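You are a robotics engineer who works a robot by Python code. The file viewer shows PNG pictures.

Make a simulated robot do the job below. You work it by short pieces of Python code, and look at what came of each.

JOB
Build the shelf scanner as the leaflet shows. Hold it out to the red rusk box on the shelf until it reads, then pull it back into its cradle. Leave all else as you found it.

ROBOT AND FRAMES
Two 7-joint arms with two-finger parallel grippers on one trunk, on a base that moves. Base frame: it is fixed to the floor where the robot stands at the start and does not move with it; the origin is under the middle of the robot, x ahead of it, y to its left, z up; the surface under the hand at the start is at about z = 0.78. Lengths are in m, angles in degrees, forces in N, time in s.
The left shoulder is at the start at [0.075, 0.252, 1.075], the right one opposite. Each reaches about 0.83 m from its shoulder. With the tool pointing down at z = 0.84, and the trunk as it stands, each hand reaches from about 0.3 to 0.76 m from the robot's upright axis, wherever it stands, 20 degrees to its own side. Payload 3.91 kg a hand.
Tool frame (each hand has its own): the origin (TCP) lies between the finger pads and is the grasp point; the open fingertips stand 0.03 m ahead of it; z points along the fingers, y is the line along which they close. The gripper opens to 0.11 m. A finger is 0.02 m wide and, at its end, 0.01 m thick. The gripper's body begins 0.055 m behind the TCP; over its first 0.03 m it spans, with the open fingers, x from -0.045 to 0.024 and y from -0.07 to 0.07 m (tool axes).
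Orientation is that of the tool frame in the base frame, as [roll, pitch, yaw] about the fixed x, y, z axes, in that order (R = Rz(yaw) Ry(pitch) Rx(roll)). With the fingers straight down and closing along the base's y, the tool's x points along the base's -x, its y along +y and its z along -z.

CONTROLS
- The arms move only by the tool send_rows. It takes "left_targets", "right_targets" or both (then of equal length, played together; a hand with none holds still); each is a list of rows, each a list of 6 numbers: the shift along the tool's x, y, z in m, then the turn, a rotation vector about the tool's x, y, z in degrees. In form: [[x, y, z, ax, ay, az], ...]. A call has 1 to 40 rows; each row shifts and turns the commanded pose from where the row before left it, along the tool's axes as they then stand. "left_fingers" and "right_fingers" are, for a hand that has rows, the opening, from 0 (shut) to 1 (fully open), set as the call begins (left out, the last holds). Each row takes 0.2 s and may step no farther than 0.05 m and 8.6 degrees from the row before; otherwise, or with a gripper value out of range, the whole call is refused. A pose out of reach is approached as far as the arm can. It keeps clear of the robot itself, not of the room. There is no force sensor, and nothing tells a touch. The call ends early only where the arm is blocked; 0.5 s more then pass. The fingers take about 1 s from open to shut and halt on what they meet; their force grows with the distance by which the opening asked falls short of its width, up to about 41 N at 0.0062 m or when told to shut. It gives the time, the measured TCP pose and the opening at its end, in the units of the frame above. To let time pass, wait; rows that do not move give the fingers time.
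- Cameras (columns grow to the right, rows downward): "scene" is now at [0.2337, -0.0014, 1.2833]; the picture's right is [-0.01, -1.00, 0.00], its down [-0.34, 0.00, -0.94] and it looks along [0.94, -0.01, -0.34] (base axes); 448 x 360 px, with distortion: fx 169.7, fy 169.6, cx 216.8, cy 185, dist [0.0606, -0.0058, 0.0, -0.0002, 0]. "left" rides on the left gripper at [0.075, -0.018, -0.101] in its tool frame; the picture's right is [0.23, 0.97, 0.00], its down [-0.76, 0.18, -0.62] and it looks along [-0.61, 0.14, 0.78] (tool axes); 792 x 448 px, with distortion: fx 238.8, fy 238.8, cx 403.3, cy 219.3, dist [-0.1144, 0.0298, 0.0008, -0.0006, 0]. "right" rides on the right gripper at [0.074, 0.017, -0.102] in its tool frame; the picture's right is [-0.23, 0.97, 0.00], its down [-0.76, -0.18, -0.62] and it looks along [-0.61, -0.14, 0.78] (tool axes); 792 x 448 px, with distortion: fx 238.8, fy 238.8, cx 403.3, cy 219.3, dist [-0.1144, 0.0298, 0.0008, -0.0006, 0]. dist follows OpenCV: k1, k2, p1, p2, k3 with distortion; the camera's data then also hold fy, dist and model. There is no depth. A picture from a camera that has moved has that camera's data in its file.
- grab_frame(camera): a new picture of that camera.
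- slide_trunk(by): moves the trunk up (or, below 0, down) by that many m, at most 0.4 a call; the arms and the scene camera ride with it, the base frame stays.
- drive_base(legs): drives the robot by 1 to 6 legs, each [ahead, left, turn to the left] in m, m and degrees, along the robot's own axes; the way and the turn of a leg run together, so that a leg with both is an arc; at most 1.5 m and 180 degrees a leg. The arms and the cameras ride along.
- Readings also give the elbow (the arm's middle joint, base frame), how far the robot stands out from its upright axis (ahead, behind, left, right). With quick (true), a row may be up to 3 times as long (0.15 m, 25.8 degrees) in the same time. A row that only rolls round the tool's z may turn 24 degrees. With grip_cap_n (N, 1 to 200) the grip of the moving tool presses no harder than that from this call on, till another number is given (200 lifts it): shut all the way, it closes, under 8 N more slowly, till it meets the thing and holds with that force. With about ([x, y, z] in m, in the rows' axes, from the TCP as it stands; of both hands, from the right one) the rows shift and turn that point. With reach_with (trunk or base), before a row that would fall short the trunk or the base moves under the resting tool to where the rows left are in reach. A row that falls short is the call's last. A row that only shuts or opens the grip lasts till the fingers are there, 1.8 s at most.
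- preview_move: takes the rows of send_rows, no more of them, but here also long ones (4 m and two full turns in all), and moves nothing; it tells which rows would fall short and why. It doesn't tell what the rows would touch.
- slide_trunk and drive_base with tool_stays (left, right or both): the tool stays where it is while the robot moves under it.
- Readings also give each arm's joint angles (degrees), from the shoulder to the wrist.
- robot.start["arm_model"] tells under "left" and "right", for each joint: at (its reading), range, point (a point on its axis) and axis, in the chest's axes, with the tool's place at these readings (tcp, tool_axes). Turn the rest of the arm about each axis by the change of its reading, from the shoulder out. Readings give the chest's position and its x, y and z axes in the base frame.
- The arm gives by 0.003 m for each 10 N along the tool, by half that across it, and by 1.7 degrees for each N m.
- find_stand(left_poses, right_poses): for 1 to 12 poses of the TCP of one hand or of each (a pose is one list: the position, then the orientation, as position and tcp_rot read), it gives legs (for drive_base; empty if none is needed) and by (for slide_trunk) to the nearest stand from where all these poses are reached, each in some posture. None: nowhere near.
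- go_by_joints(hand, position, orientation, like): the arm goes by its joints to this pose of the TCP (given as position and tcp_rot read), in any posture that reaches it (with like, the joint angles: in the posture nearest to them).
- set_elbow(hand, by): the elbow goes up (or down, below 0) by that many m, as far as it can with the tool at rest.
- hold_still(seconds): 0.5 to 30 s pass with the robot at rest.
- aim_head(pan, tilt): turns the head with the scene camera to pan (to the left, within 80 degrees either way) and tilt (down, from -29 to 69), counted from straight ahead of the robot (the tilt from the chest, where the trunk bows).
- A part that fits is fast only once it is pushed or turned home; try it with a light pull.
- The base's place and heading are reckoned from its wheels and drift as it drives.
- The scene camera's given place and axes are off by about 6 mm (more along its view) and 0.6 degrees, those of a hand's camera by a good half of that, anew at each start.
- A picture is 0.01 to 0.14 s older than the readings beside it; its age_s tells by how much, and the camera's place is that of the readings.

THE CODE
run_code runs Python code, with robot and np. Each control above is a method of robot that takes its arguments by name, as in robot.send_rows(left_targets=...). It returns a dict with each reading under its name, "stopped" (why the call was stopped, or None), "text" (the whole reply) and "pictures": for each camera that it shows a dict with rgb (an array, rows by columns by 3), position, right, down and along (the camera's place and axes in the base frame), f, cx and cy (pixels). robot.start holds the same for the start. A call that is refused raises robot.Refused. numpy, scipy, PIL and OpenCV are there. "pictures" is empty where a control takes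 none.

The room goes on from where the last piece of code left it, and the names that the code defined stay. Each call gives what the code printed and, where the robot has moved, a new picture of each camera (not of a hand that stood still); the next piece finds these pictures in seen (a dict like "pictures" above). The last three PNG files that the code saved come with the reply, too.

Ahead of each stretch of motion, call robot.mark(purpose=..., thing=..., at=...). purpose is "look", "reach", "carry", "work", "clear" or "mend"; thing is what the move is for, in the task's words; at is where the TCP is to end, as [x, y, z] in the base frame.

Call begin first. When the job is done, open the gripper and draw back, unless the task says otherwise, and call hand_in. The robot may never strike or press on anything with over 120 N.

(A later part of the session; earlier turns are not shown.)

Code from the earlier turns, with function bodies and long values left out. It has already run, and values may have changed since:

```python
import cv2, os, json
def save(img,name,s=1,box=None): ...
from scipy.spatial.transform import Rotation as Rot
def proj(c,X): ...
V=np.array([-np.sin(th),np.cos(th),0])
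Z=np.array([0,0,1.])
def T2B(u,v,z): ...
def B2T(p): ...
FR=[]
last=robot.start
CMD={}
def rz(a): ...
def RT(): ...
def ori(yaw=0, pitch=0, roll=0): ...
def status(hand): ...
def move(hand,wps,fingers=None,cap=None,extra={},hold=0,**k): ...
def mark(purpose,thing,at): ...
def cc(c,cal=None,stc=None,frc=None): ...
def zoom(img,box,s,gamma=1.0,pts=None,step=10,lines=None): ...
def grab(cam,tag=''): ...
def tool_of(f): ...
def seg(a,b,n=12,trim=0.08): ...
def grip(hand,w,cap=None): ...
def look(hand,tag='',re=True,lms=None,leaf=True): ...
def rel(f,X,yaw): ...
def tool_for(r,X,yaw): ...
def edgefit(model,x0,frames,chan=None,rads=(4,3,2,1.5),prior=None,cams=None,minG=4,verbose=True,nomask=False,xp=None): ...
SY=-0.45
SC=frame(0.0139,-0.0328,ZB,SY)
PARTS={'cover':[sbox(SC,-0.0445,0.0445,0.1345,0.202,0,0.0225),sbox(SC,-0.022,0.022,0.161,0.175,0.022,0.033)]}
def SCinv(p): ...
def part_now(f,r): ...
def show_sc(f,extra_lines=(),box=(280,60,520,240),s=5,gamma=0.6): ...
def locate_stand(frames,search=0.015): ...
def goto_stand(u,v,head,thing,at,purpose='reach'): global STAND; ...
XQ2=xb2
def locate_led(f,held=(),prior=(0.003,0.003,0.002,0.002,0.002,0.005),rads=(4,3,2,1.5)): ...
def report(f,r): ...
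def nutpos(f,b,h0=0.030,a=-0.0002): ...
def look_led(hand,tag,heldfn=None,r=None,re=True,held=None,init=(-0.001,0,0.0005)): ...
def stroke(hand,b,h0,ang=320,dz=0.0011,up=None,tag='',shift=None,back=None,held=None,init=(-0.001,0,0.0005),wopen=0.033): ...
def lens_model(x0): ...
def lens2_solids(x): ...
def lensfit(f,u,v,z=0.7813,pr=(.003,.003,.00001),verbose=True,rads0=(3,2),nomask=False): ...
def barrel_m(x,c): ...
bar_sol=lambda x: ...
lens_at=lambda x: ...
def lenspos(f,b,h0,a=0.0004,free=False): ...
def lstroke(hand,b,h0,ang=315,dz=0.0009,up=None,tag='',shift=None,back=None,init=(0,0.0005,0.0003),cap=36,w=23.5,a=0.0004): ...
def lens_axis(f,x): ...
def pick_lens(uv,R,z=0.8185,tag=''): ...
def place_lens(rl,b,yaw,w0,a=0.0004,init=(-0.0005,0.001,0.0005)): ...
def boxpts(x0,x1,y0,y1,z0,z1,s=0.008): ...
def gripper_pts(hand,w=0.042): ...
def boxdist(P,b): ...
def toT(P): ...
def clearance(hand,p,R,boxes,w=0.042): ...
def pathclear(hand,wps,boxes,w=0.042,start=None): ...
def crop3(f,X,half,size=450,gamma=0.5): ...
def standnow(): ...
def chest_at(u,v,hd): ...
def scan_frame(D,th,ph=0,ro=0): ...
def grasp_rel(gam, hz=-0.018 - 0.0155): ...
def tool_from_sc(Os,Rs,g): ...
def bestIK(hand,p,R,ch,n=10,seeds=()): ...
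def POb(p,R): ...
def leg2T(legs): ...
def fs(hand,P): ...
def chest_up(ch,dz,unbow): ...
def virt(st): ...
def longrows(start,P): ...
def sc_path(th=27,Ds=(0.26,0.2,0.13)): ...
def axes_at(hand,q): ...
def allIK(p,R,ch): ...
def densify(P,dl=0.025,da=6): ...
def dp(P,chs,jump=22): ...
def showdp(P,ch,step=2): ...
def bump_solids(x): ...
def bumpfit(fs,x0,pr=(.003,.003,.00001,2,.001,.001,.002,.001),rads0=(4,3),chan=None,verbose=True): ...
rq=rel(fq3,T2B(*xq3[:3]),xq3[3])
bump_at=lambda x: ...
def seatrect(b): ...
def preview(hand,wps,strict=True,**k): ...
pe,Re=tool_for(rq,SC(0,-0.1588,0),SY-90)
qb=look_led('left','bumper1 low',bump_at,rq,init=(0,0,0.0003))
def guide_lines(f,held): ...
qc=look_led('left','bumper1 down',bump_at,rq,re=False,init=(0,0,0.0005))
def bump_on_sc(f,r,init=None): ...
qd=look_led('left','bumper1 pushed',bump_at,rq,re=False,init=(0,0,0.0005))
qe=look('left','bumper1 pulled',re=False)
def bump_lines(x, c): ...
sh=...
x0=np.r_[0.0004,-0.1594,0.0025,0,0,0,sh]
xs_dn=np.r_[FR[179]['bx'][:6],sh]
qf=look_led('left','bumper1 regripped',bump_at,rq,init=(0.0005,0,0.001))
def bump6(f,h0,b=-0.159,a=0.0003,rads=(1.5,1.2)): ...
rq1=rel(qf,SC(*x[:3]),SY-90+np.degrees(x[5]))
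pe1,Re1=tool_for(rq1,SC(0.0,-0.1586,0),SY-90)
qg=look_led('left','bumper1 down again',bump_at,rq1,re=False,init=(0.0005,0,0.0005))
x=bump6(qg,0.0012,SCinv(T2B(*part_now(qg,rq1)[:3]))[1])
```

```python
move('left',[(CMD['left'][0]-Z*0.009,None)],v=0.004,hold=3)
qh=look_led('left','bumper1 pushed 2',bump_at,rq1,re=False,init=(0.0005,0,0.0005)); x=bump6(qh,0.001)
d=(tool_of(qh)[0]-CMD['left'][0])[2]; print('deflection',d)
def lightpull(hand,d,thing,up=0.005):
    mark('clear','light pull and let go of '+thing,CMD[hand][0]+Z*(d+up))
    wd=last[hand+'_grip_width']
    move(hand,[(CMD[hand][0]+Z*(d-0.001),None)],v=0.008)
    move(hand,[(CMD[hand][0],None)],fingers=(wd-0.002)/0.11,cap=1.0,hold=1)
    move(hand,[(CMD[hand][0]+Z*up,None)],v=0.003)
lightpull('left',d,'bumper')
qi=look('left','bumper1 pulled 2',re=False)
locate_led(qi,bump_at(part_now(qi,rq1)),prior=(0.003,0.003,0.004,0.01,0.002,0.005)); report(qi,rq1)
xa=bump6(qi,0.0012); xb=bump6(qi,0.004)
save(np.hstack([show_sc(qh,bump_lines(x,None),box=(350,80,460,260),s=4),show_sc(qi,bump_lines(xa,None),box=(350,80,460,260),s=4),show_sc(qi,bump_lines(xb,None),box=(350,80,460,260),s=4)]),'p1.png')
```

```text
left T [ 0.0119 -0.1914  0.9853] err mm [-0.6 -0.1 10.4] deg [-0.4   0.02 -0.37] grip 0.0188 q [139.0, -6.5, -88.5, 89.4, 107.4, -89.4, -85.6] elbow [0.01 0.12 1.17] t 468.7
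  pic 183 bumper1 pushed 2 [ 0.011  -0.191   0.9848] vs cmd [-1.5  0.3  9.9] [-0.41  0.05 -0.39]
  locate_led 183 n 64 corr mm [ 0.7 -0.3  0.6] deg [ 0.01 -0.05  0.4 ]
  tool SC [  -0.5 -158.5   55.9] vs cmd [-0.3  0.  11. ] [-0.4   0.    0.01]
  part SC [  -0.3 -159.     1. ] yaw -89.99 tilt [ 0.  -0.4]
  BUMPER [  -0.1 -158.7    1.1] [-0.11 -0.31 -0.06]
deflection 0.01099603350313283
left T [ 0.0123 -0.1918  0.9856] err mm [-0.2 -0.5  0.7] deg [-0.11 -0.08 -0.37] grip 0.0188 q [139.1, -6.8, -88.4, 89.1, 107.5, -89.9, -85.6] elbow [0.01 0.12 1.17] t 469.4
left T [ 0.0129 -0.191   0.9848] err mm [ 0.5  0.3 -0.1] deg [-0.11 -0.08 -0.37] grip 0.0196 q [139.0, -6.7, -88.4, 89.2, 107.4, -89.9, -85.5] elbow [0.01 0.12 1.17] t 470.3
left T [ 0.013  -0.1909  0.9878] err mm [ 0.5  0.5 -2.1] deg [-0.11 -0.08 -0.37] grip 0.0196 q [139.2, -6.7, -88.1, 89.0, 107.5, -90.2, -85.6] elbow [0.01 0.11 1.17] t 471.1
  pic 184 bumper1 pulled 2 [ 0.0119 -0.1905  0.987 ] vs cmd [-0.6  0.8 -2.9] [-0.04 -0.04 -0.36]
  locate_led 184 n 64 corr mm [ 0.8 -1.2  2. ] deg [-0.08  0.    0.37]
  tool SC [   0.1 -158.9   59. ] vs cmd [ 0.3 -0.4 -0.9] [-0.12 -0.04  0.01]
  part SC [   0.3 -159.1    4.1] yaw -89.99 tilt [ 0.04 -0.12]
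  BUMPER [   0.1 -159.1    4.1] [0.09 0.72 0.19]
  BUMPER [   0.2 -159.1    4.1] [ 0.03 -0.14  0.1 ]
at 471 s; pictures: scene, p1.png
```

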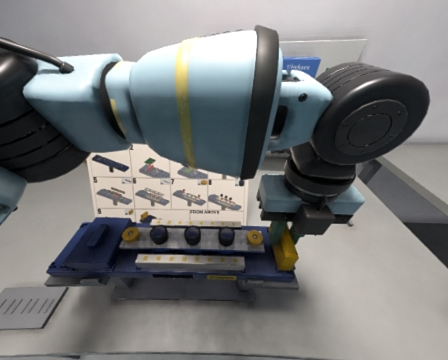

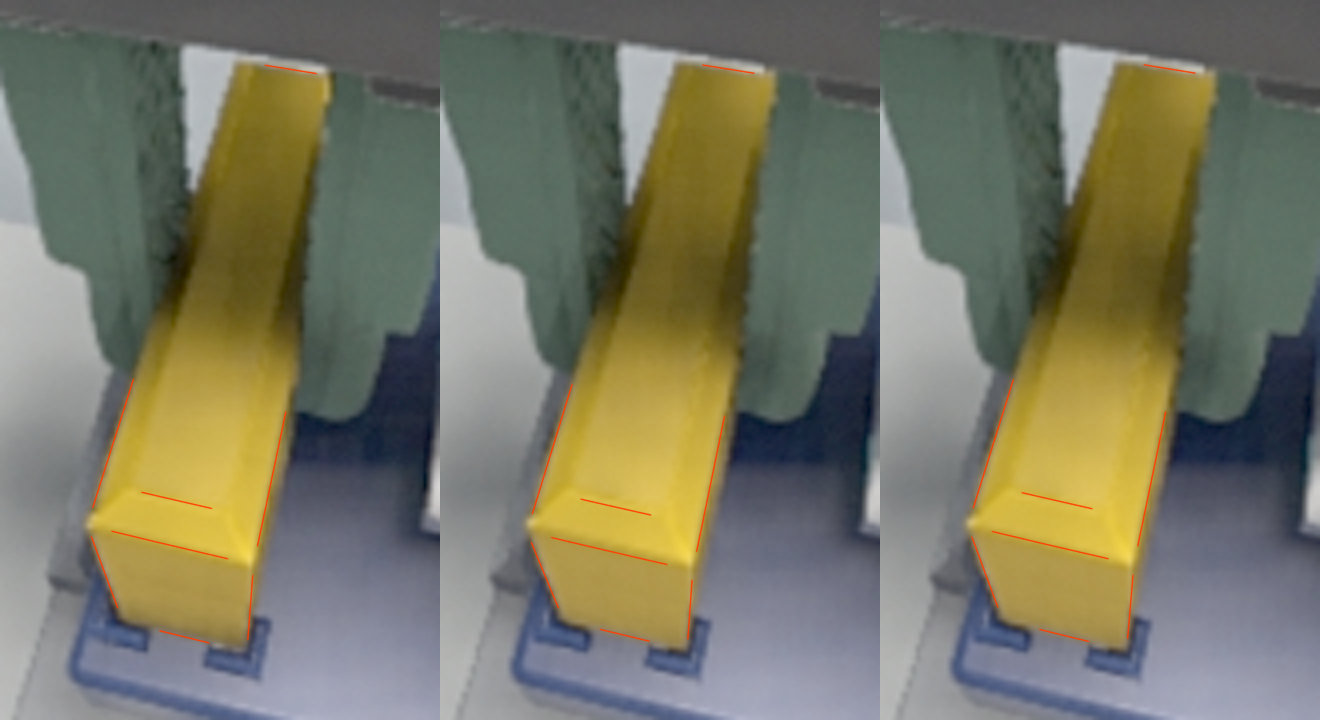

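```python
mark('mend','bumper: test its hold',CMD['left'][0]+Z*0.003)
move('left',[(CMD['left'][0]+Z*0.0035,None)],v=0.003)
qj=look('left','bumper1 pulled 3',re=False)
locate_led(qj,bump_at(part_now(qj,rq1)),prior=(0.003,0.003,0.004,0.01,0.002,0.005)); report(qj,rq1)
xa=bump6(qj,0.004); xb=bump6(qj,0.007)
save(np.hstack([show_sc(qi,[],box=(350,80,460,260),s=4),show_sc(qj,bump_lines(xa,None),box=(350,80,460,260),s=4),show_sc(qj,bump_lines(xb,None),box=(350,80,460,260),s=4)]),'p1.png')
```

```text
left T [ 0.0122 -0.1903  0.9919] err mm [-0.3  1.  -1.5] deg [-0.11 -0.08 -0.37] grip 0.0196 q [139.5, -6.5, -87.7, 89.2, 107.8, -90.5, -85.6] elbow [0.01 0.12 1.17] t 472.0
  pic 185 bumper1 pulled 3 [ 0.0115 -0.19    0.9916] vs cmd [-0.9  1.3 -1.8] [-0.06  0.03 -0.36]
  locate_led 185 n 64 corr mm [ 0.5 -0.5  1.2] deg [-0.03 -0.05  0.35]
  tool SC [  -0.6 -157.7   62.8] vs cmd [-0.4  0.8 -0.5] [-0.09 -0.01 -0.02]
  part SC [  -0.4 -157.9    8. ] yaw -90.02 tilt [ 0.01 -0.09]
  BUMPER [   1.6 -158.3    5.3] [-0.02 -0.42  0.12]
  BUMPER [  -0.5 -157.9    8.1] [ 0.03  0.67 -0.  ]
at 472 s; pictures: scene, left, p1.png
```

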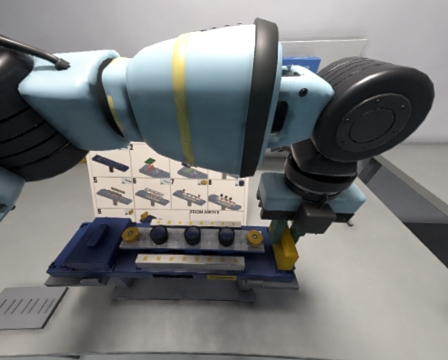

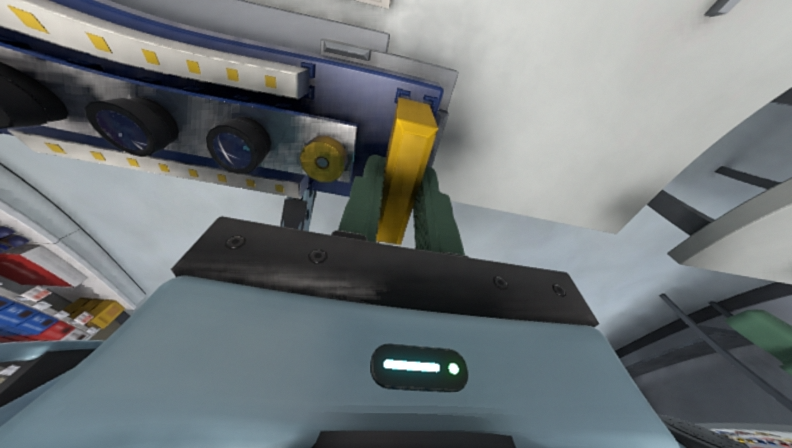

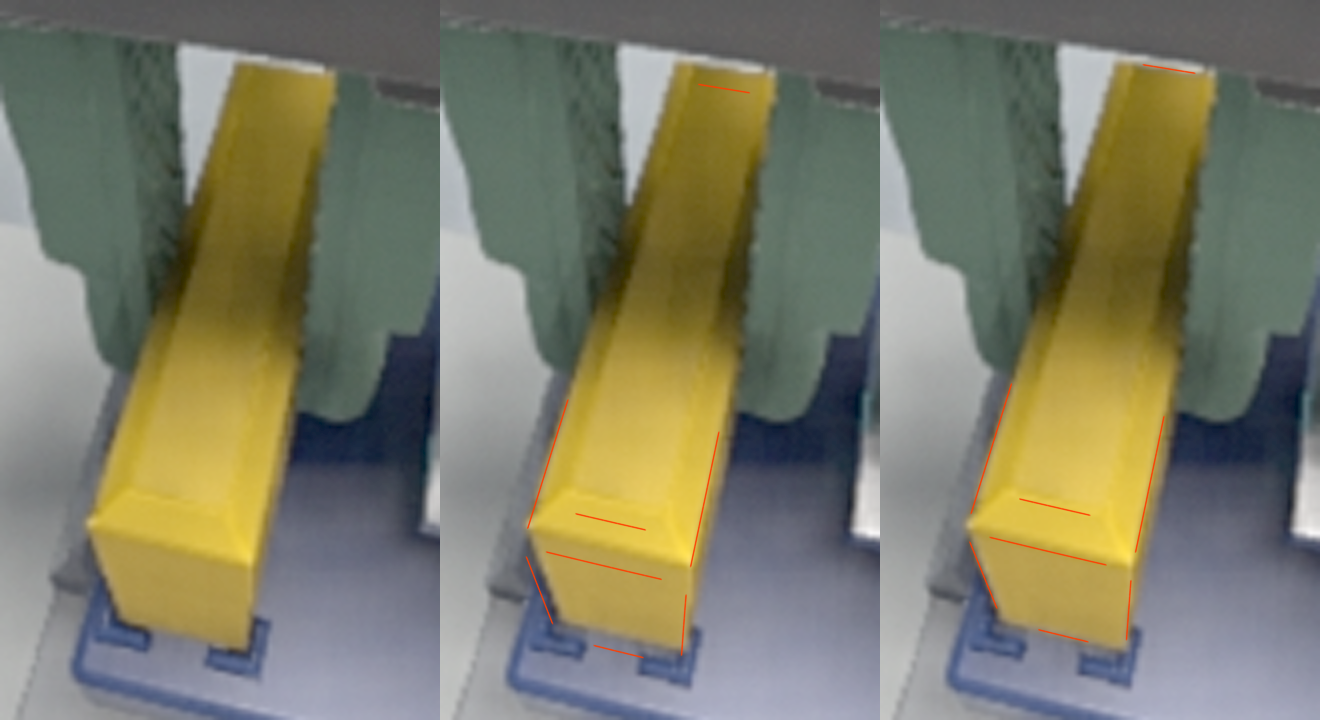

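```python
for f in FR[:97]:
    if f['cam']=='scene': continue
    p,R=tool_of(f)
    print(f['id'],f['cam'],f.get('tag'),np.round(SCinv(p)*1e3,1),'w',f.get('w',f.get('width')))
print([k for k in FR[50].keys()])
```

```text
1 right start [ -42.4 -297.2  275.9] w None
2 left start [-147.5   14.8  330.9] w None
4 left stand1 [-99.6  94.7 330.1] w None
5 right stand1 [-117.1 -233.1  275.9] w None
6 left leafA [127.7 115.3 128.7] w None
7 left leafB [112.4  91.7  62. ] w None
9 left seats [ 24.  193.5  63.6] w None
10 left seats side [-11.8 253.9  64.4] w None
11 left cells hover [-68.1 315.  -64.6] w None
12 left cell1 at [-68.6 311.9 -99.5] w None
13 left cell1 gripped [-68.6 311.9 -99.5] w None
14 left cell1 hover [ 28.3 169.4  57.9] w None
15 left cell1 down [ 29.5 168.5  43.9] w None
16 left cell1 push [ 29.2 168.4  44. ] w None
17 left cell1 pull [ 29.6 168.6  55.7] w None
18 left cell hover [-59.7 345.  -82.9] w None
19 left seat hover [ 13.  166.4  59.4] w None
20 left pushed [  9.  168.3  43.3] w None
21 left pulled [  9.2 168.6  55.3] w None
22 left pushed [  9.7 167.5  42.3] w None
23 left pulled [  9.5 168.2  52.3] w None
24 left cell hover [-61.5 377.  -80.6] w None
25 left seat hover [ -7.3 165.3  58. ] w None
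26 left pushed [-10.2 167.5  42.1] w None
27 left pulled [ -9.5 167.6  52.2] w None
28 left cell hover [-62.7 407.2 -82.6] w None
29 left seat hover [-25.8 166.3  59.5] w None
30 left pushed [-30.4 167.7  42.4] w None
31 left pulled [-30.5 167.8  52.3] w None
32 left pushed [-30.7 167.5  40.5] w None
33 left pulled [-29.8 167.8  52.1] w None
34 left cell 4 loose [-30.9 167.9  44.7] w None
35 left pushed [-29.9 167.7  43.7] w None
36 left pulled [-29.7 167.5  53.3] w None
38 left cover hover [-41.4 500.4 -72.4] w None
39 left cover gripped [-37.5 498.8 -95.5] w None
40 left cover over seat [  3.8 170.5  75.5] w None
41 left cover low [  0.4 166.9  60.4] w None
42 left cover down [  0.4 168.3  53.8] w None
43 left pushed [  0.4 168.3  53.8] w None
44 left pulled [  0.4 168.4  62.9] w None
45 left cover released [  0.6 168.2  57.6] w None
47 left sensor1 hover [ 43.5 559.6 -76.3] w None
48 left sensor1 gripped [  47.3  559.5 -110.4] w None
49 left sensor1 hover [ 3.7 60.4 53.6] w None
50 left low [ 0.1 60.1 47.1] w None
51 left down [ 0.2 59.8 39.9] w None
52 left pushed [ 0.2 59.6 39.7] w None
53 left pulled [ 0.2 59.6 45.4] w None
54 left pushed [ 0.9 60.3 40. ] w None
55 left regripped [ 0.9 60.6 40.5] w None
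56 left pulled [ 1.  60.5 46.5] w None
57 left released [ 1.1 59.7 39.1] w None
59 left standL [ 53.5  80.6 138.6] w None
60 left behind leaflet [462.9 360.2  19.1] w None
62 left sensor3 hover [506.  262.2 -80.1] w None
63 left sensor3 gripped [ 520.1  265.5 -110.1] w None
64 left sensor3 hover [-9.7  0.6 57.9] w None
65 left low [-9.6  0.3 46.8] w None
66 left down [-9.6  0.1 39.8] w None
67 left pushed [-9.7  0.1 39.7] w None
68 left released [-8.8 -0.5 39.1] w None
69 left bar1 hover [262.6 409.1 -79. ] w None
70 left bar1 gripped [ 261.9  403.8 -108.8] w None
72 right standM [ -43.4 -233.9  275.3] w None
73 left standM [-75.8 496.4 102.8] w None
74 right sensor2 hover [ 205.2 -545.3  -74.3] w None
75 right sensor2 gripped [ 203.7 -549.9 -110.3] w None
76 right over plate [ 108.8 -494.2   94.4] w None
77 right sensor2 hover [ -2.3 -59.7  52.6] w None
78 right low [  1.2 -60.4  47. ] w None
79 right down [ -0.3 -60.1  39.2] w None
80 right pushed [ -0.4 -60.1  39. ] w None
81 right released [ -0.3 -60.1  39.3] w None
82 right bar2 hover [ 327.9 -330.   -73.1] w None
83 left bar1 hover [33.2 -2.1 53.3] w None
84 left low [36.7 -1.  45.2] w None
85 left down [35.7 -1.4 38.5] w None
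87 left pushed [35.8 -0.8 39.4] w None
88 left pulled [35.8 -0.2 43.5] w None
89 left nut1 hover [232.8 584.3 -65.1] w None
90 right bar2 hover [ 328.9 -329.   -74.1] w None
91 right bar2 gripped [ 332.4 -332.3 -109.5] w None
92 right bar2 hover [-37.   -1.1  57. ] w None
93 right low [-35.5   0.9  44.7] w None
94 right down [-36.2  -0.5  40. ] w None
95 right pushed [-36.3  -0.5  40. ] w None
96 right pulled [-36.1  -0.6  42.3] w None
['position', 'right', 'down', 'along', 'f', 'cx', 'cy', 'fy', 'dist', 'model', 'age_s', 'rgb', 'cam', 'stand', 'tag', 'id', 'tool', 'grip', 'sc_lines']
at 472 s; pictures: none, as the robot has not moved
```

```python
for i in (16,17,20,21,22,23,26,27,30,31,32,33,34,35,36,43,44,45,52,53,54,55,56,57,87,88,95,96,179,180,183,184): print(i,FR[i]['tag'],FR[i]['grip'],end=' | ')
def cz(i,box=(330,70,480,250),s=2.3): 
    im=zoom(FR[i],box,s,0.6,step=0)[::-1,::-1].copy(); cv2.putText(im,f"{i} {FR[i]['tag']}",(5,20),0,0.6,(255,0,0),2); return im
save(np.vstack([np.hstack([cz(i) for i in (16,17,20,21)]),np.hstack([cz(i) for i in (22,23,26,27)])]),'p1.png')
save(np.vstack([np.hstack([cz(i) for i in (30,31,32,33)]),np.hstack([cz(i) for i in (34,35,36,43)])]),'p2.png')
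save(np.vstack([np.hstack([cz(i) for i in (44,45,52,53)]),np.hstack([cz(i) for i in (54,56,87,88)])]),'p3.png')
```

```text
16 cell1 push 0.0491 | 17 cell1 pull 0.0338 | 20 pushed 0.0492 | 21 pulled 0.0496 | 22 pushed 0.0489 | 23 pulled 0.0461 | 26 pushed 0.0489 | 27 pulled 0.0457 | 30 pushed 0.0491 | 31 pulled 0.0498 | 32 pushed 0.0488 | 33 pulled 0.0496 | 34 cell 4 loose 0.0567 | 35 pushed 0.0486 | 36 pulled 0.0457 | 43 pushed 0.0127 | 44 pulled 0.014 | 45 cover released 0.0398 | 52 pushed 0.029 | 53 pulled 0.0298 | 54 pushed 0.0289 | 55 regripped 0.0295 | 56 pulled 0.0297 | 57 released 0.0455 | 87 pushed 0.0129 | 88 pulled 0.014 | 95 pushed 0.0126 | 96 pulled 0.0143 | 179 bumper1 pushed 0.0189 | 180 bumper1 pulled 0.0199 | 183 bumper1 pushed 2 0.0188 | 184 bumper1 pulled 2 0.0196 |
at 472 s; pictures: p1.png, p2.png, p3.png
```

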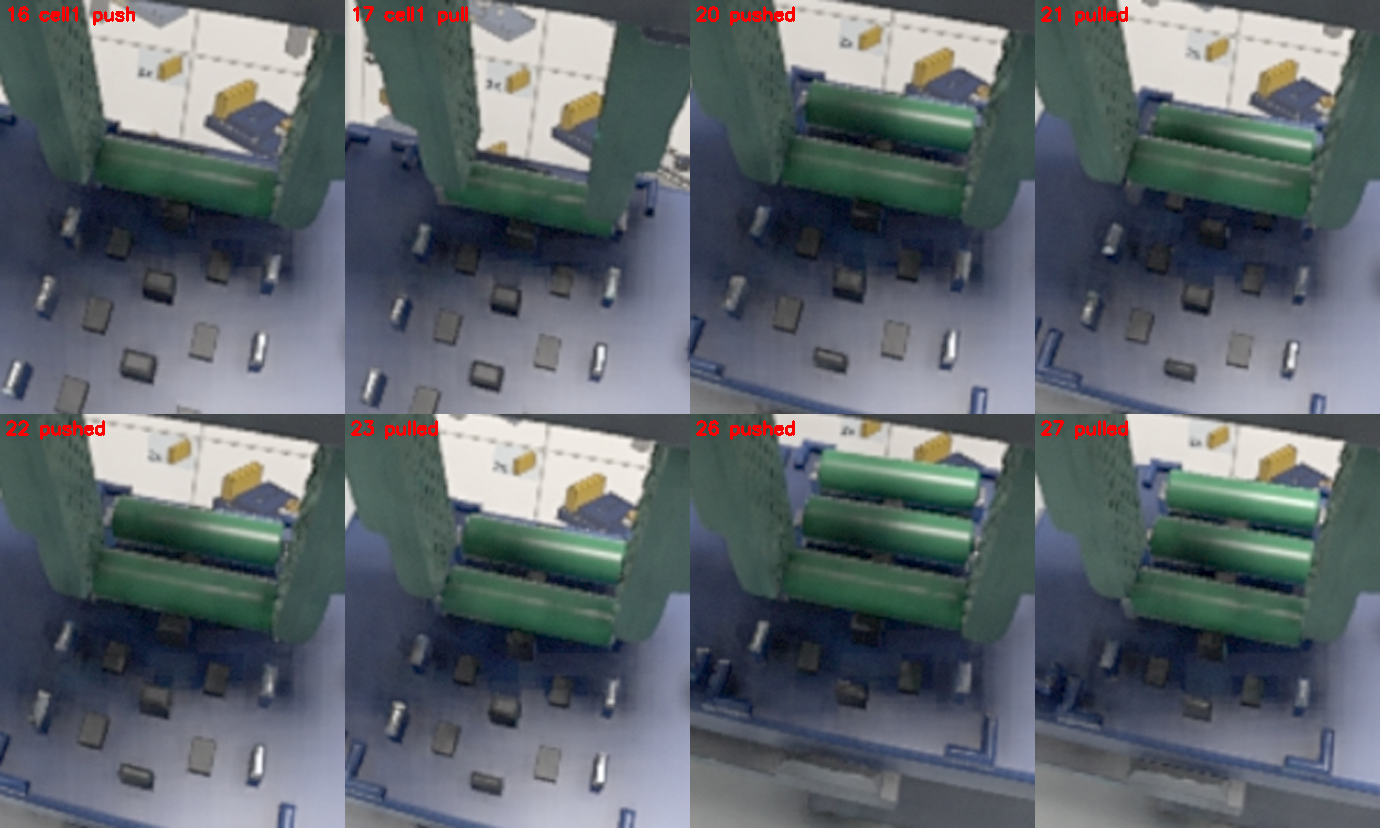

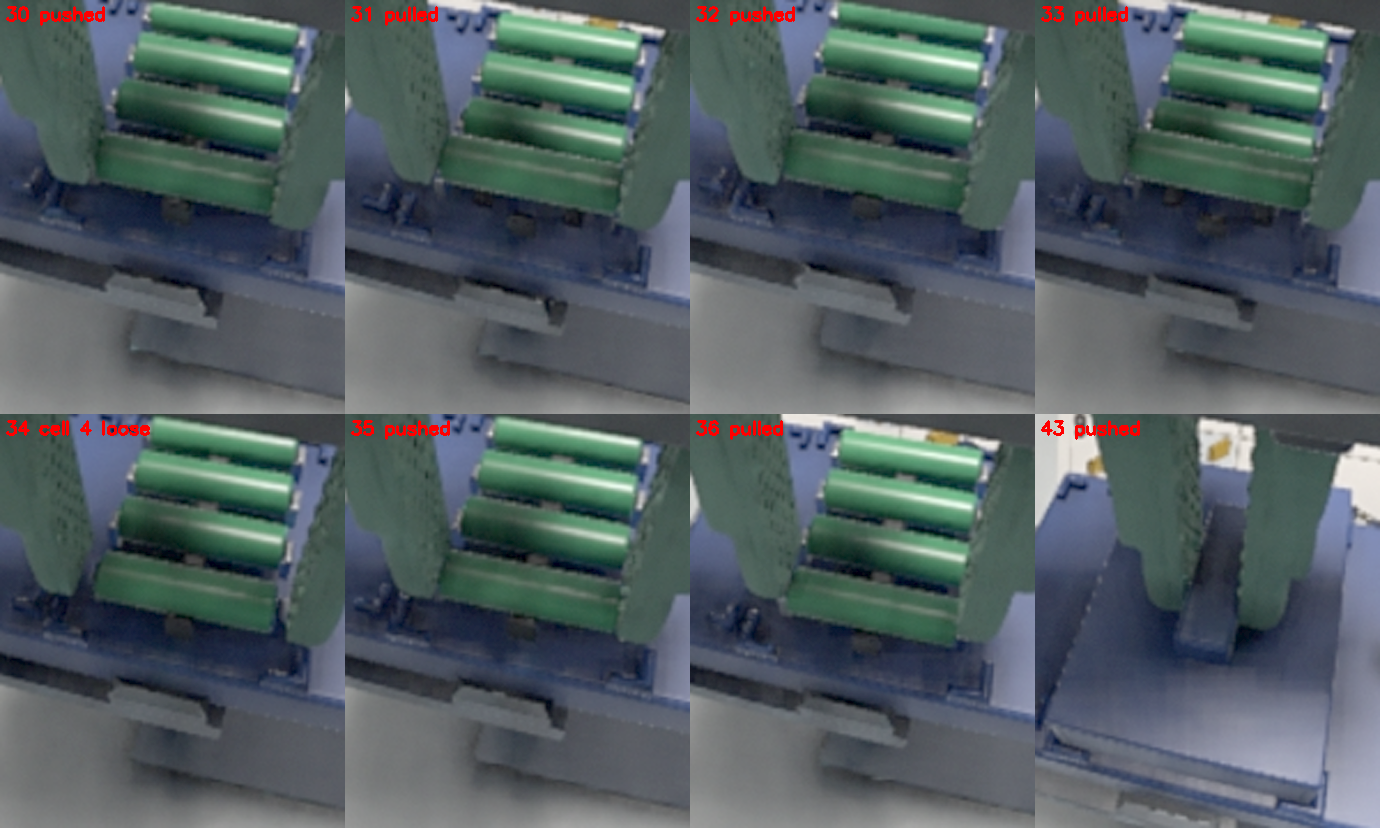

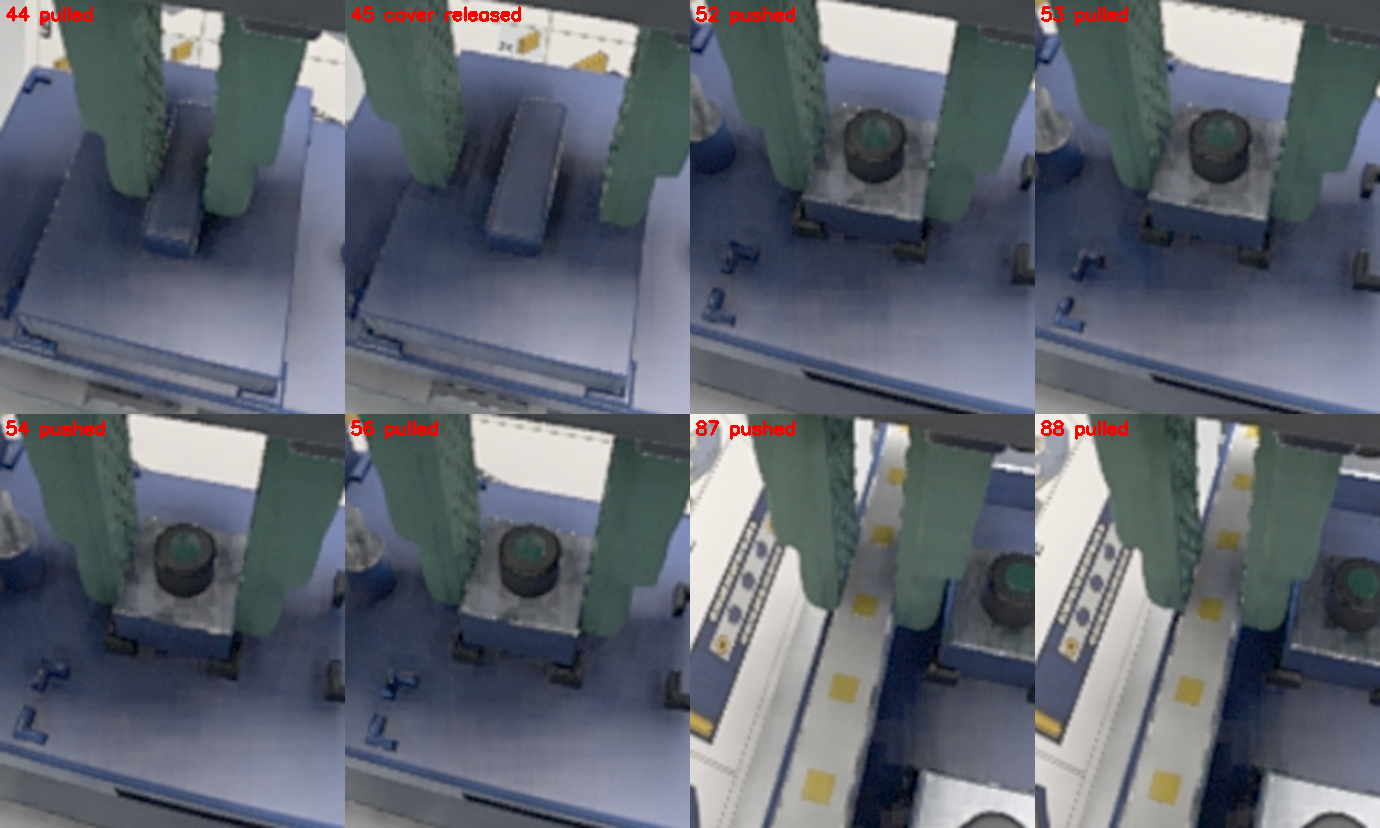

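```python
rs1=look('right','bumper side',re=False)
c=cc(rs1); print(proj(c,np.array([SC(0,-0.159,0),SC(-0.04,-0.169,0),SC(0.04,-0.169,0),SC(0,-0.159,0.05)])))
save(zoom(rs1,(600,40,792,260),5,0.6,step=0)[::-1,::-1],'p1.png')
s2=grab('scene','bumper up'); save(zoom(s2,(240,200,330,300),10,0.7,step=0),'p2.png')
```

```text
pic 186 bumper side [-0.0188 -0.5087  1.0386] vs cmd [-1.7 -0.3  0.7] [-0.08  0.07 -0.06]
[[683.4699 183.7451]
 [708.1197 147.9789]
 [650.8783 212.1269]
 [742.6677 209.7941]]
at 472 s; pictures: p1.png, p2.png
```

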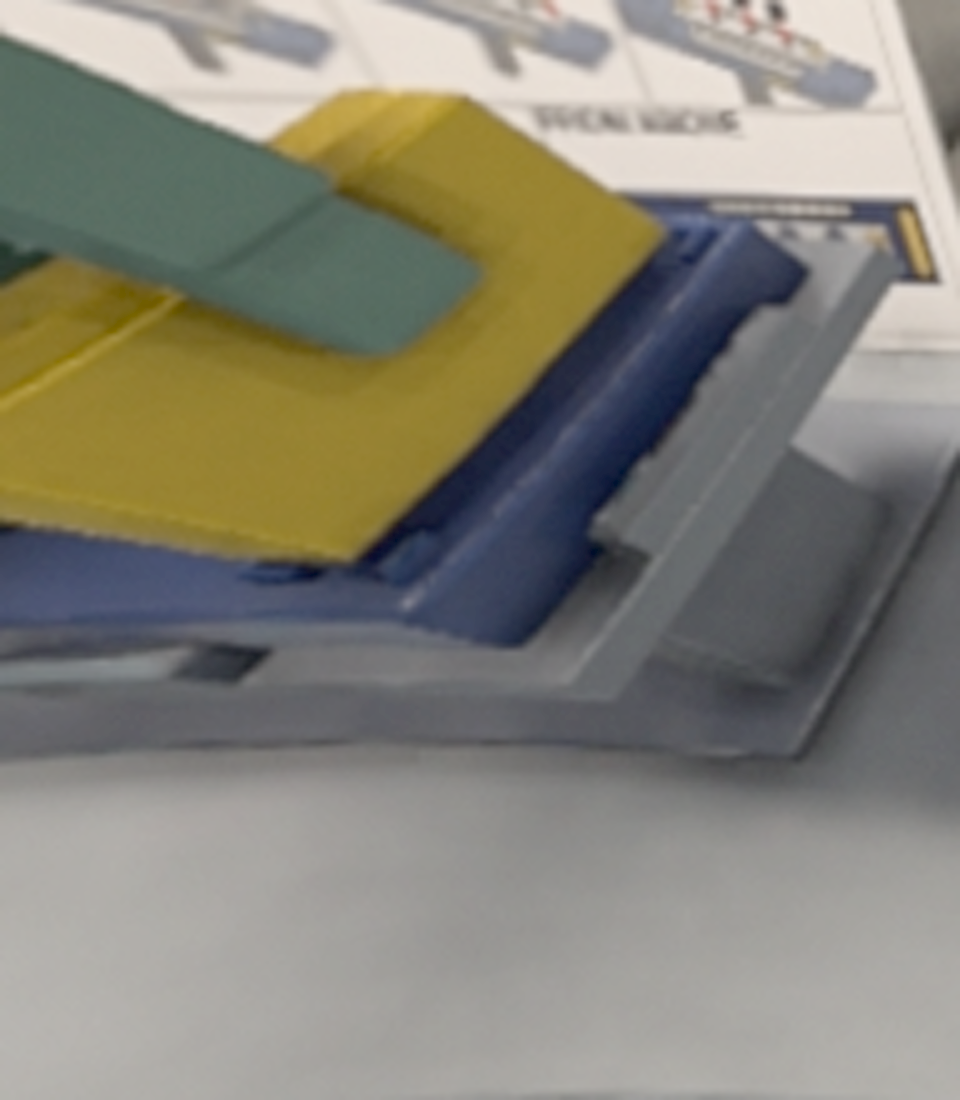

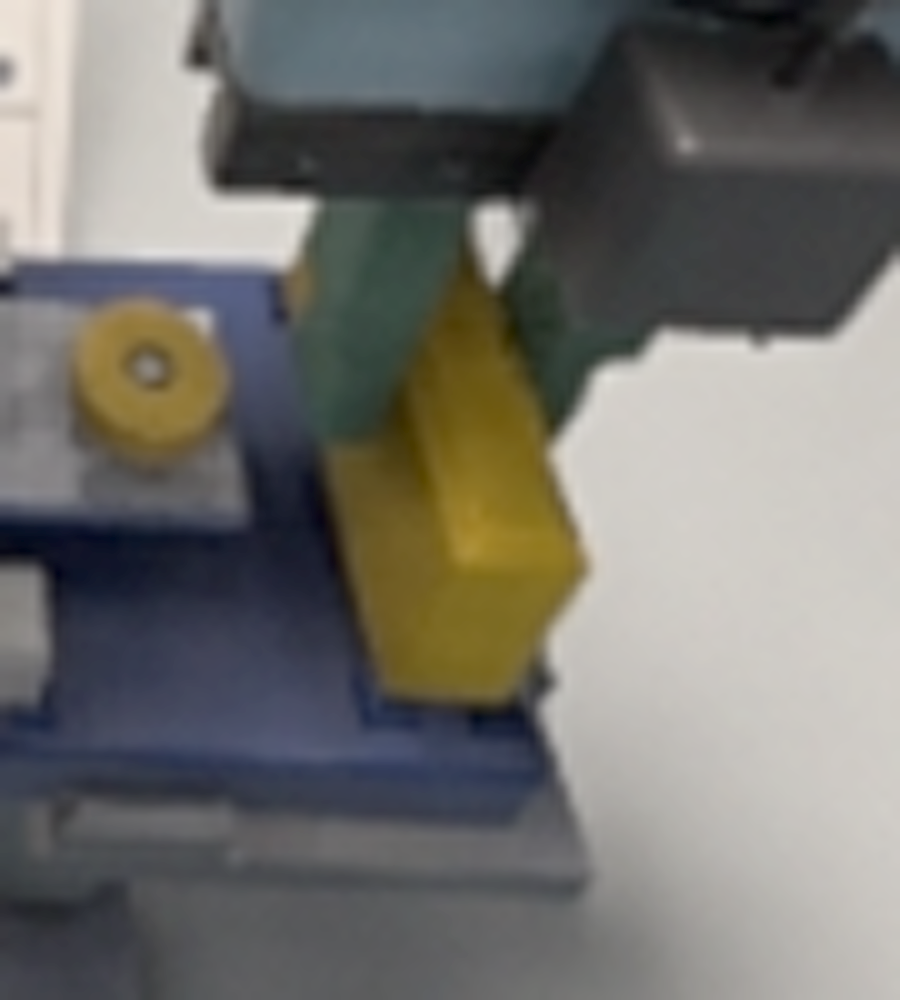

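```python
mark('mend','bumper: push it home again',pe1)
grip('left',0.0,cap=200)
qk=look_led('left','bumper1 regripped 2',bump_at,rq1,init=(0.0005,0,0.001)); x=bump6(qk,0.008,-0.158,-0.0004)
pe1,Re1=tool_for(rq1,SC(0.0002,-0.1587,0),SY-90)
move('left',[(pe1+Z*0.006,Re1,0.0005),(pe1-Z*0.002,Re1)],v=0.003,hold=1)
ql=look_led('left','bumper1 down 3',bump_at,rq1,re=False,init=(0.0005,0,0.0005)); x=bump6(ql,0.0012,SCinv(T2B(*part_now(ql,rq1)[:3]))[1])
rs2=look('right','bumper side down',re=False)
save(np.hstack([zoom(f,(640,120,760,240),6,0.5,step=0)[::-1,::-1] for f in (rs1,rs2)]),'p1.png')
```

```text
left T [ 0.0123 -0.1903  0.992 ] err mm [-0.2  1.1 -1.4] deg [-0.11 -0.08 -0.37] grip 0.019 q [139.5, -6.5, -87.7, 89.1, 107.8, -90.6, -85.6] elbow [0.01 0.12 1.17] t 472.5
  pic 188 bumper1 regripped 2 [ 0.0117 -0.19    0.9917] vs cmd [-0.8  1.3 -1.7] [-0.07  0.03 -0.35]
  locate_led 188 n 64 corr mm [ 0.  -0.4  0.1] deg [-0.   -0.05  0.36]
  tool SC [  -0.4 -157.6   62.8] vs cmd [-0.2  0.9 -0.6] [-0.07 -0.02  0.01]
  part SC [  -0.2 -157.7    7.9] yaw -89.99 tilt [ 0.02 -0.07]
  BUMPER [  -0.2 -157.7    7.8] [ 0.   -0.19 -0.04]
left T [ 0.0124 -0.1924  0.9853] err mm [-0.3 -1.   2.4] deg [-0.21 -0.08 -0.37] grip 0.019 q [138.8, -6.8, -88.1, 89.1, 107.1, -90.1, -85.5] elbow [0.01 0.12 1.17] t 473.8
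  pic 189 bumper1 down 3 [ 0.0115 -0.1916  0.9849] vs cmd [-1.2 -0.2  2. ] [-0.16  0.01 -0.34]
  locate_led 189 n 64 corr mm [ 0.7 -0.5  1. ] deg [ 0.03 -0.04  0.35]
  tool SC [   0.1 -159.4   56.4] vs cmd [ 0.  -0.7  3.5] [-0.13 -0.03  0.  ]
  part SC [   0.3 -159.5    1.5] yaw -90.0 tilt [ 0.03 -0.13]
  BUMPER [   0.5 -159.4    1.6] [ 0.02 -0.3  -0.06]
  pic 190 bumper side down [-0.019  -0.5087  1.0386] vs cmd [-1.9 -0.3  0.7] [-0.08  0.07 -0.06]
at 474 s; pictures: scene, left, p1.png
```

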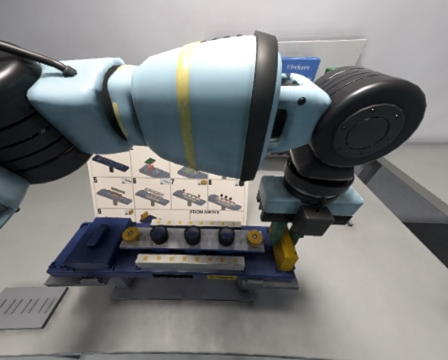

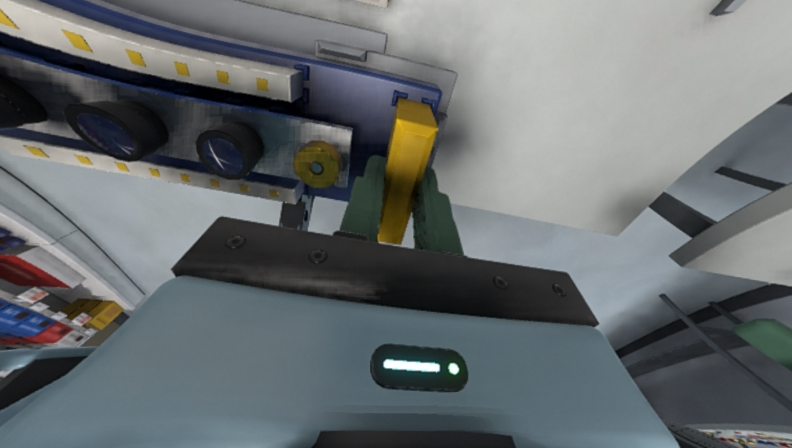

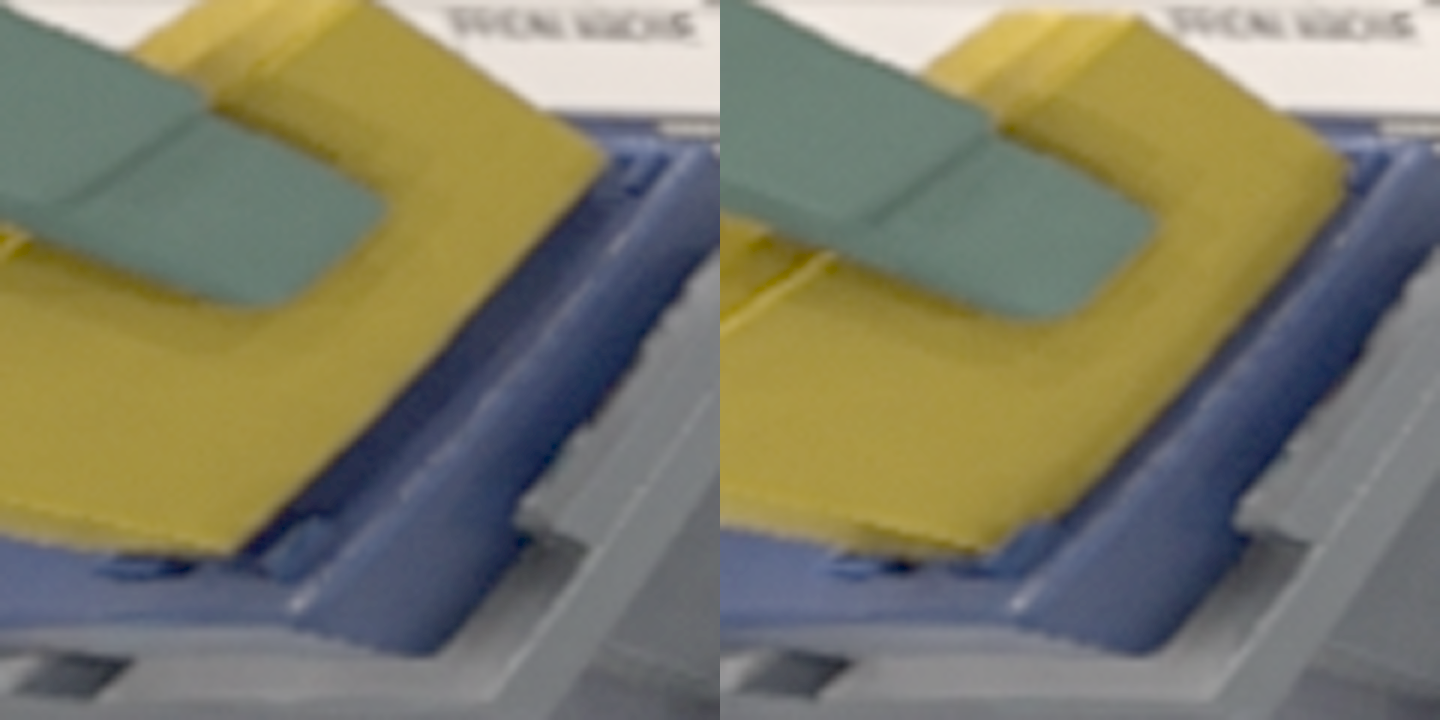

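```python
move('left',[(CMD['left'][0]+V*0.0006-Z*0.001,None,0.0),(CMD['left'][0]+V*0.0006-Z*0.0115,None)],v=0.004,hold=5)
qm=look_led('left','bumper1 pushed 3',bump_at,rq1,re=False,init=(0.0005,0,0.0005)); x=bump6(qm,0.001,-0.159)
rs3=look('right','bumper side pushed',re=False)
save(np.hstack([zoom(f,(640,120,760,240),6,0.5,step=0)[::-1,::-1] for f in (rs2,rs3)]),'p1.png')
```

```text
left T [ 0.0124 -0.1923  0.9852] err mm [-0.3 -1.5 13.8] deg [-0.4   0.02 -0.27] grip 0.019 q [138.5, -6.7, -88.0, 89.0, 106.8, -90.2, -85.5] elbow [0.01 0.12 1.16] t 475.9
  pic 191 bumper1 pushed 3 [ 0.0121 -0.1919  0.985 ] vs cmd [-0.6 -1.  13.6] [-0.31  0.01 -0.28]
  locate_led 191 n 64 corr mm [ 0.1 -0.2  0.8] deg [ 0.01 -0.08  0.34]
  tool SC [   0.  -159.3   56.3] vs cmd [ 0.  -1.2 14.9] [-0.3  -0.07  0.05]
  part SC [   0.3 -159.6    1.5] yaw -89.95 tilt [ 0.08 -0.3 ]
  BUMPER [   0.3 -159.4    1.5] [-0.04 -0.19 -0.04]
  pic 192 bumper side pushed [-0.0199 -0.5091  1.0385] vs cmd [-2.8 -0.6  0.6] [-0.05  0.01 -0.03]
at 476 s; pictures: scene, p1.png
```

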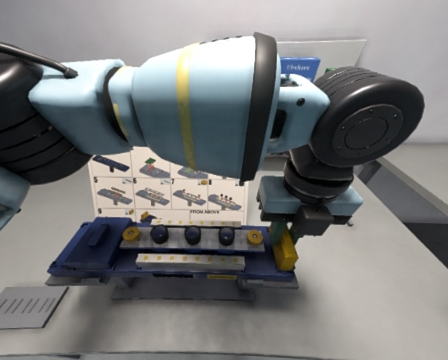

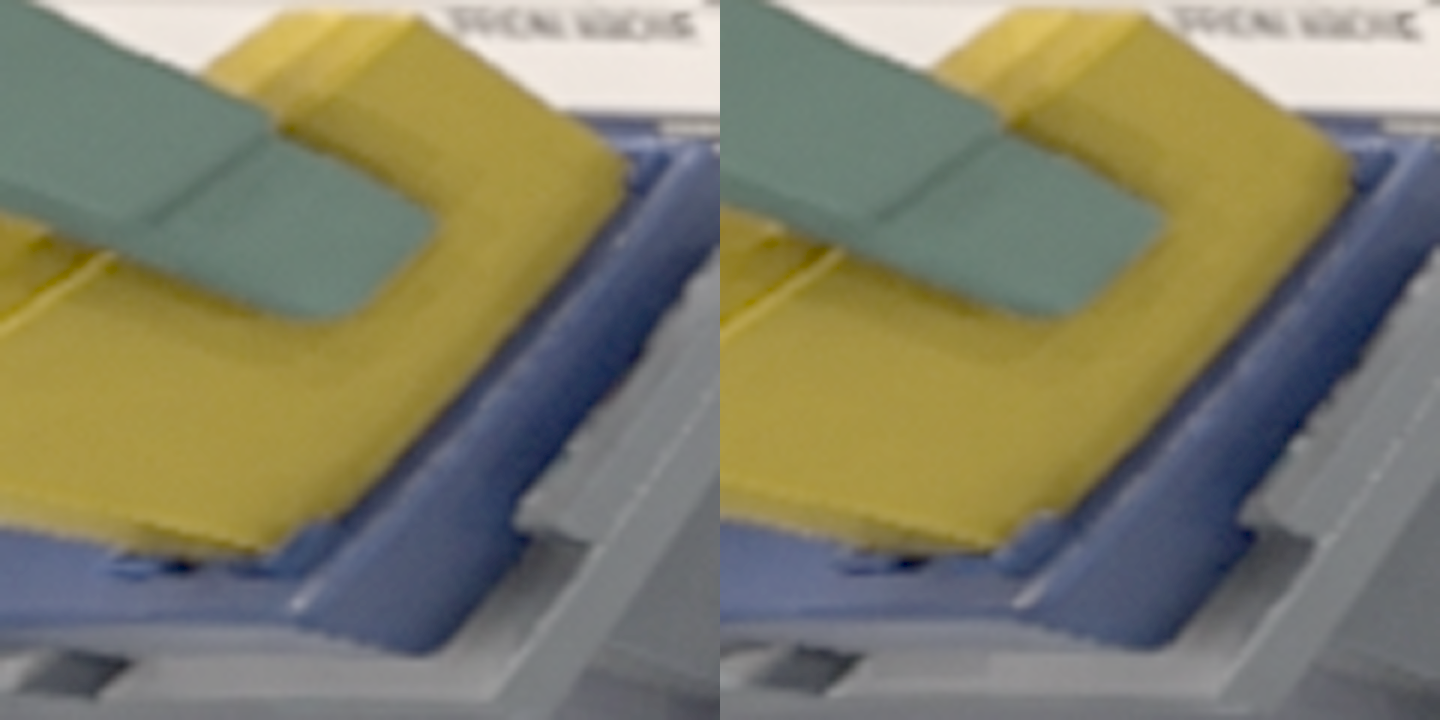

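```python
mark('work','light pull on bumper',CMD['left'][0]+Z*0.018)
move('left',[(CMD['left'][0]+Z*0.0142-V*0.0008,None)],v=0.006)
ims=[]; 
for k in range(2):
    move('left',[(CMD['left'][0]+Z*0.002,None)],v=0.002)
    f=look('left','bumper1 firm pull',re=False); locate_led(f,bump_at(part_now(f,rq1)),prior=(0.003,0.003,0.004,0.01,0.002,0.005)); report(f,rq1)
    r_=grab('right','side'); ims.append(r_)
    if SCinv(T2B(*part_now(f,rq1)[:3]))[2]>0.0028: break
save(np.hstack([zoom(f,(630,120,750,240),4,0.5,step=0)[::-1,::-1] for f in [rs3]+ims]),'p1.png')
```

```text
left T [ 0.0124 -0.1924  0.9852] err mm [-0.3 -0.8 -0.4] deg [-0.3   0.12 -0.37] grip 0.019 q [138.5, -6.8, -88.4, 89.3, 107.0, -89.7, -85.4] elbow [0.01 0.11 1.17] t 476.9
left T [ 0.0125 -0.1923  0.9853] err mm [-0.2 -0.7 -2.3] deg [-0.3   0.12 -0.27] grip 0.019 q [138.5, -6.8, -88.4, 89.3, 107.0, -89.7, -85.4] elbow [0.01 0.11 1.17] t 477.3
  pic 193 bumper1 firm pull [ 0.0119 -0.1915  0.9853] vs cmd [-0.7  0.1 -2.3] [-0.2   0.1  -0.34]
  locate_led 193 n 64 corr mm [ 0.8 -0.6  1.1] deg [ 0.02 -0.09  0.38]
  tool SC [   0.1 -159.3   56.4] vs cmd [ 0.1 -0.5 -1.2] [-0.18  0.01  0.04]
  part SC [   0.3 -159.6    1.5] yaw -89.96 tilt [-0.01 -0.18]
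left T [ 0.0137 -0.1921  0.9882] err mm [ 1.  -0.5 -1.4] deg [-0.5   0.12 -0.27] grip 0.019 q [138.6, -6.7, -88.2, 89.2, 107.0, -89.8, -85.4] elbow [0.01 0.12 1.17] t 477.8
  pic 195 bumper1 firm pull [ 0.0128 -0.1922  0.9872] vs cmd [ 0.1 -0.5 -2.4] [-0.43  0.1  -0.28]
  locate_led 195 n 64 corr mm [-0.  -0.  -0.8] deg [ 0.35 -0.09  0.32]
  tool SC [   0.1 -159.4   56.3] vs cmd [ 0.1 -0.6 -3.3] [-0.07  0.01  0.04]
  part SC [   0.3 -159.5    1.4] yaw -89.96 tilt [-0.01 -0.07]
at 478 s; pictures: scene, p1.png
```

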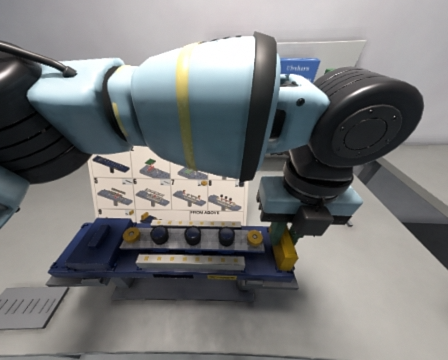

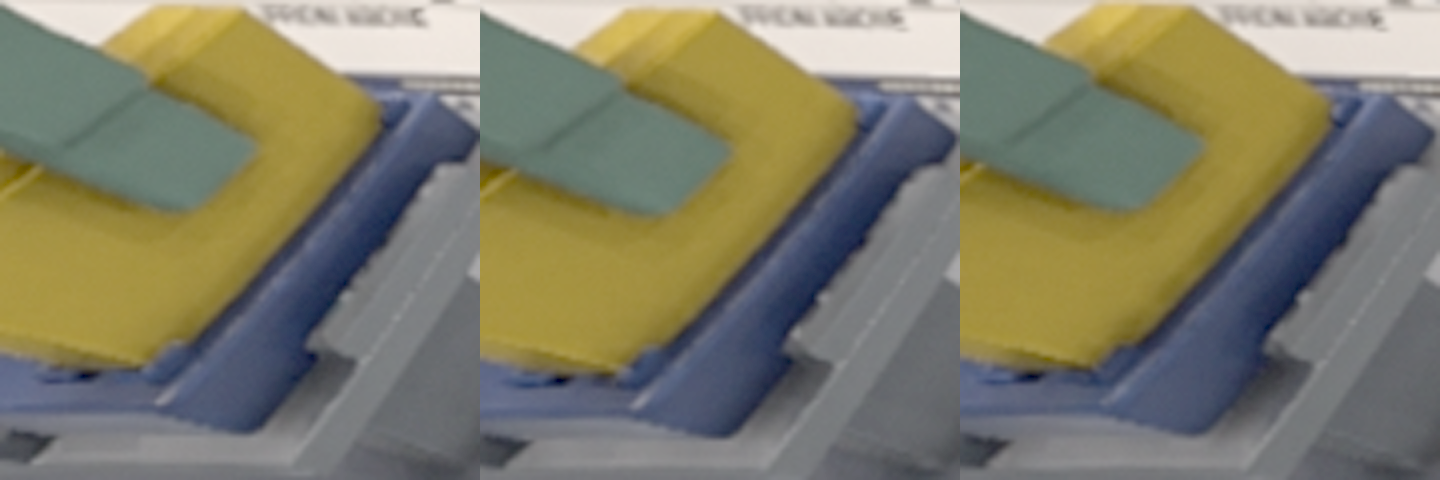

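```python
PARTS['q1']=bump_at(np.r_[B2T(SC(0.0003,-0.1592,0.001)),SY-90])
mark('clear','let go of bumper',CMD['left'][0]+Z*0.05)
move('left',[(CMD['left'][0]-Z*0.0042,None)],v=0.003)
grip('left',0.04,cap=36)
p0,R0=CMD['left']
w=[(p0+Z*0.065,R0,0.02),(T2B(0.0,0.05,1.065),ori(-145),0.05),(T2B(-0.02,0.29,1.06),ori(-100))]
preview('left',w)
move('left',w)
goto_stand(-0.30,0.33,-42,'far bumper',T2B(XQ2[0],XQ2[1],0.835))
s1=grab('scene','stand L2'); h1=grab('left','stand L2'); r1=grab('right','stand L2')
locate_stand([s1,h1,r1],search=0.025)
print(standnow()); status('left'); status('right')
```

```text
left T [ 0.013  -0.1926  0.9857] err mm [ 0.4 -0.9  0.3] deg [-0.1   0.02 -0.27] grip 0.019 q [138.4, -6.9, -88.4, 89.2, 106.8, -89.9, -85.4] elbow [0.01 0.12 1.17] t 478.4
left T [ 0.013  -0.1927  0.9858] err mm [ 0.4 -1.   0.4] deg [-0.1   0.02 -0.27] grip 0.04 q [138.4, -6.9, -88.4, 89.1, 106.9, -89.9, -85.4] elbow [0.01 0.12 1.17] t 479.2
14 rows: every row is in reach
left T [-0.0192  0.2906  1.0597] err mm [ 0.8  0.6 -0.3] deg [-0.12 -0.08 -0.4 ] grip 0.04 q [150.5, 76.2, -86.0, 124.8, 115.2, -111.5, -47.3] elbow [-0.21  0.5   1.12] t 482.5
leg [ -0.072   0.414 -42.9  ]
{} [0.3453, 0.4469, -64.3] [0.418, 0.31, 0.635, 0.651] 486.8
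stand 5 [0.  2.2] -0.21 [('scene', 113, 0.1, array([ 0.1,  0.1, -0.1])), ('left', 4, 0.48, array([-0.4, -0.1,  0.5])), ('right', 17, 0.14, array([0.2, 0.1, 0.1]))]
(array([-0.2936,  0.3385]), np.float64(-42.40507701736052))
left T [0.2125 0.3576 1.0612] err mm [0. 0. 0.] deg [0. 0. 0.] grip 0.04 q [150.6, 75.9, -86.0, 124.7, 115.1, -111.7, -47.1] elbow [0.22 0.64 1.13] t 486.8
right T [-0.3341 -0.2249  1.0388] err mm [0. 0. 0.] deg [0. 0. 0.] grip 0.0462 q [144.8, 88.0, -83.1, 120.8, 107.5, -115.3, 22.7] elbow [-0.6  -0.17  1.09] t 486.8
at 487 s; pictures: scene, right, left
```

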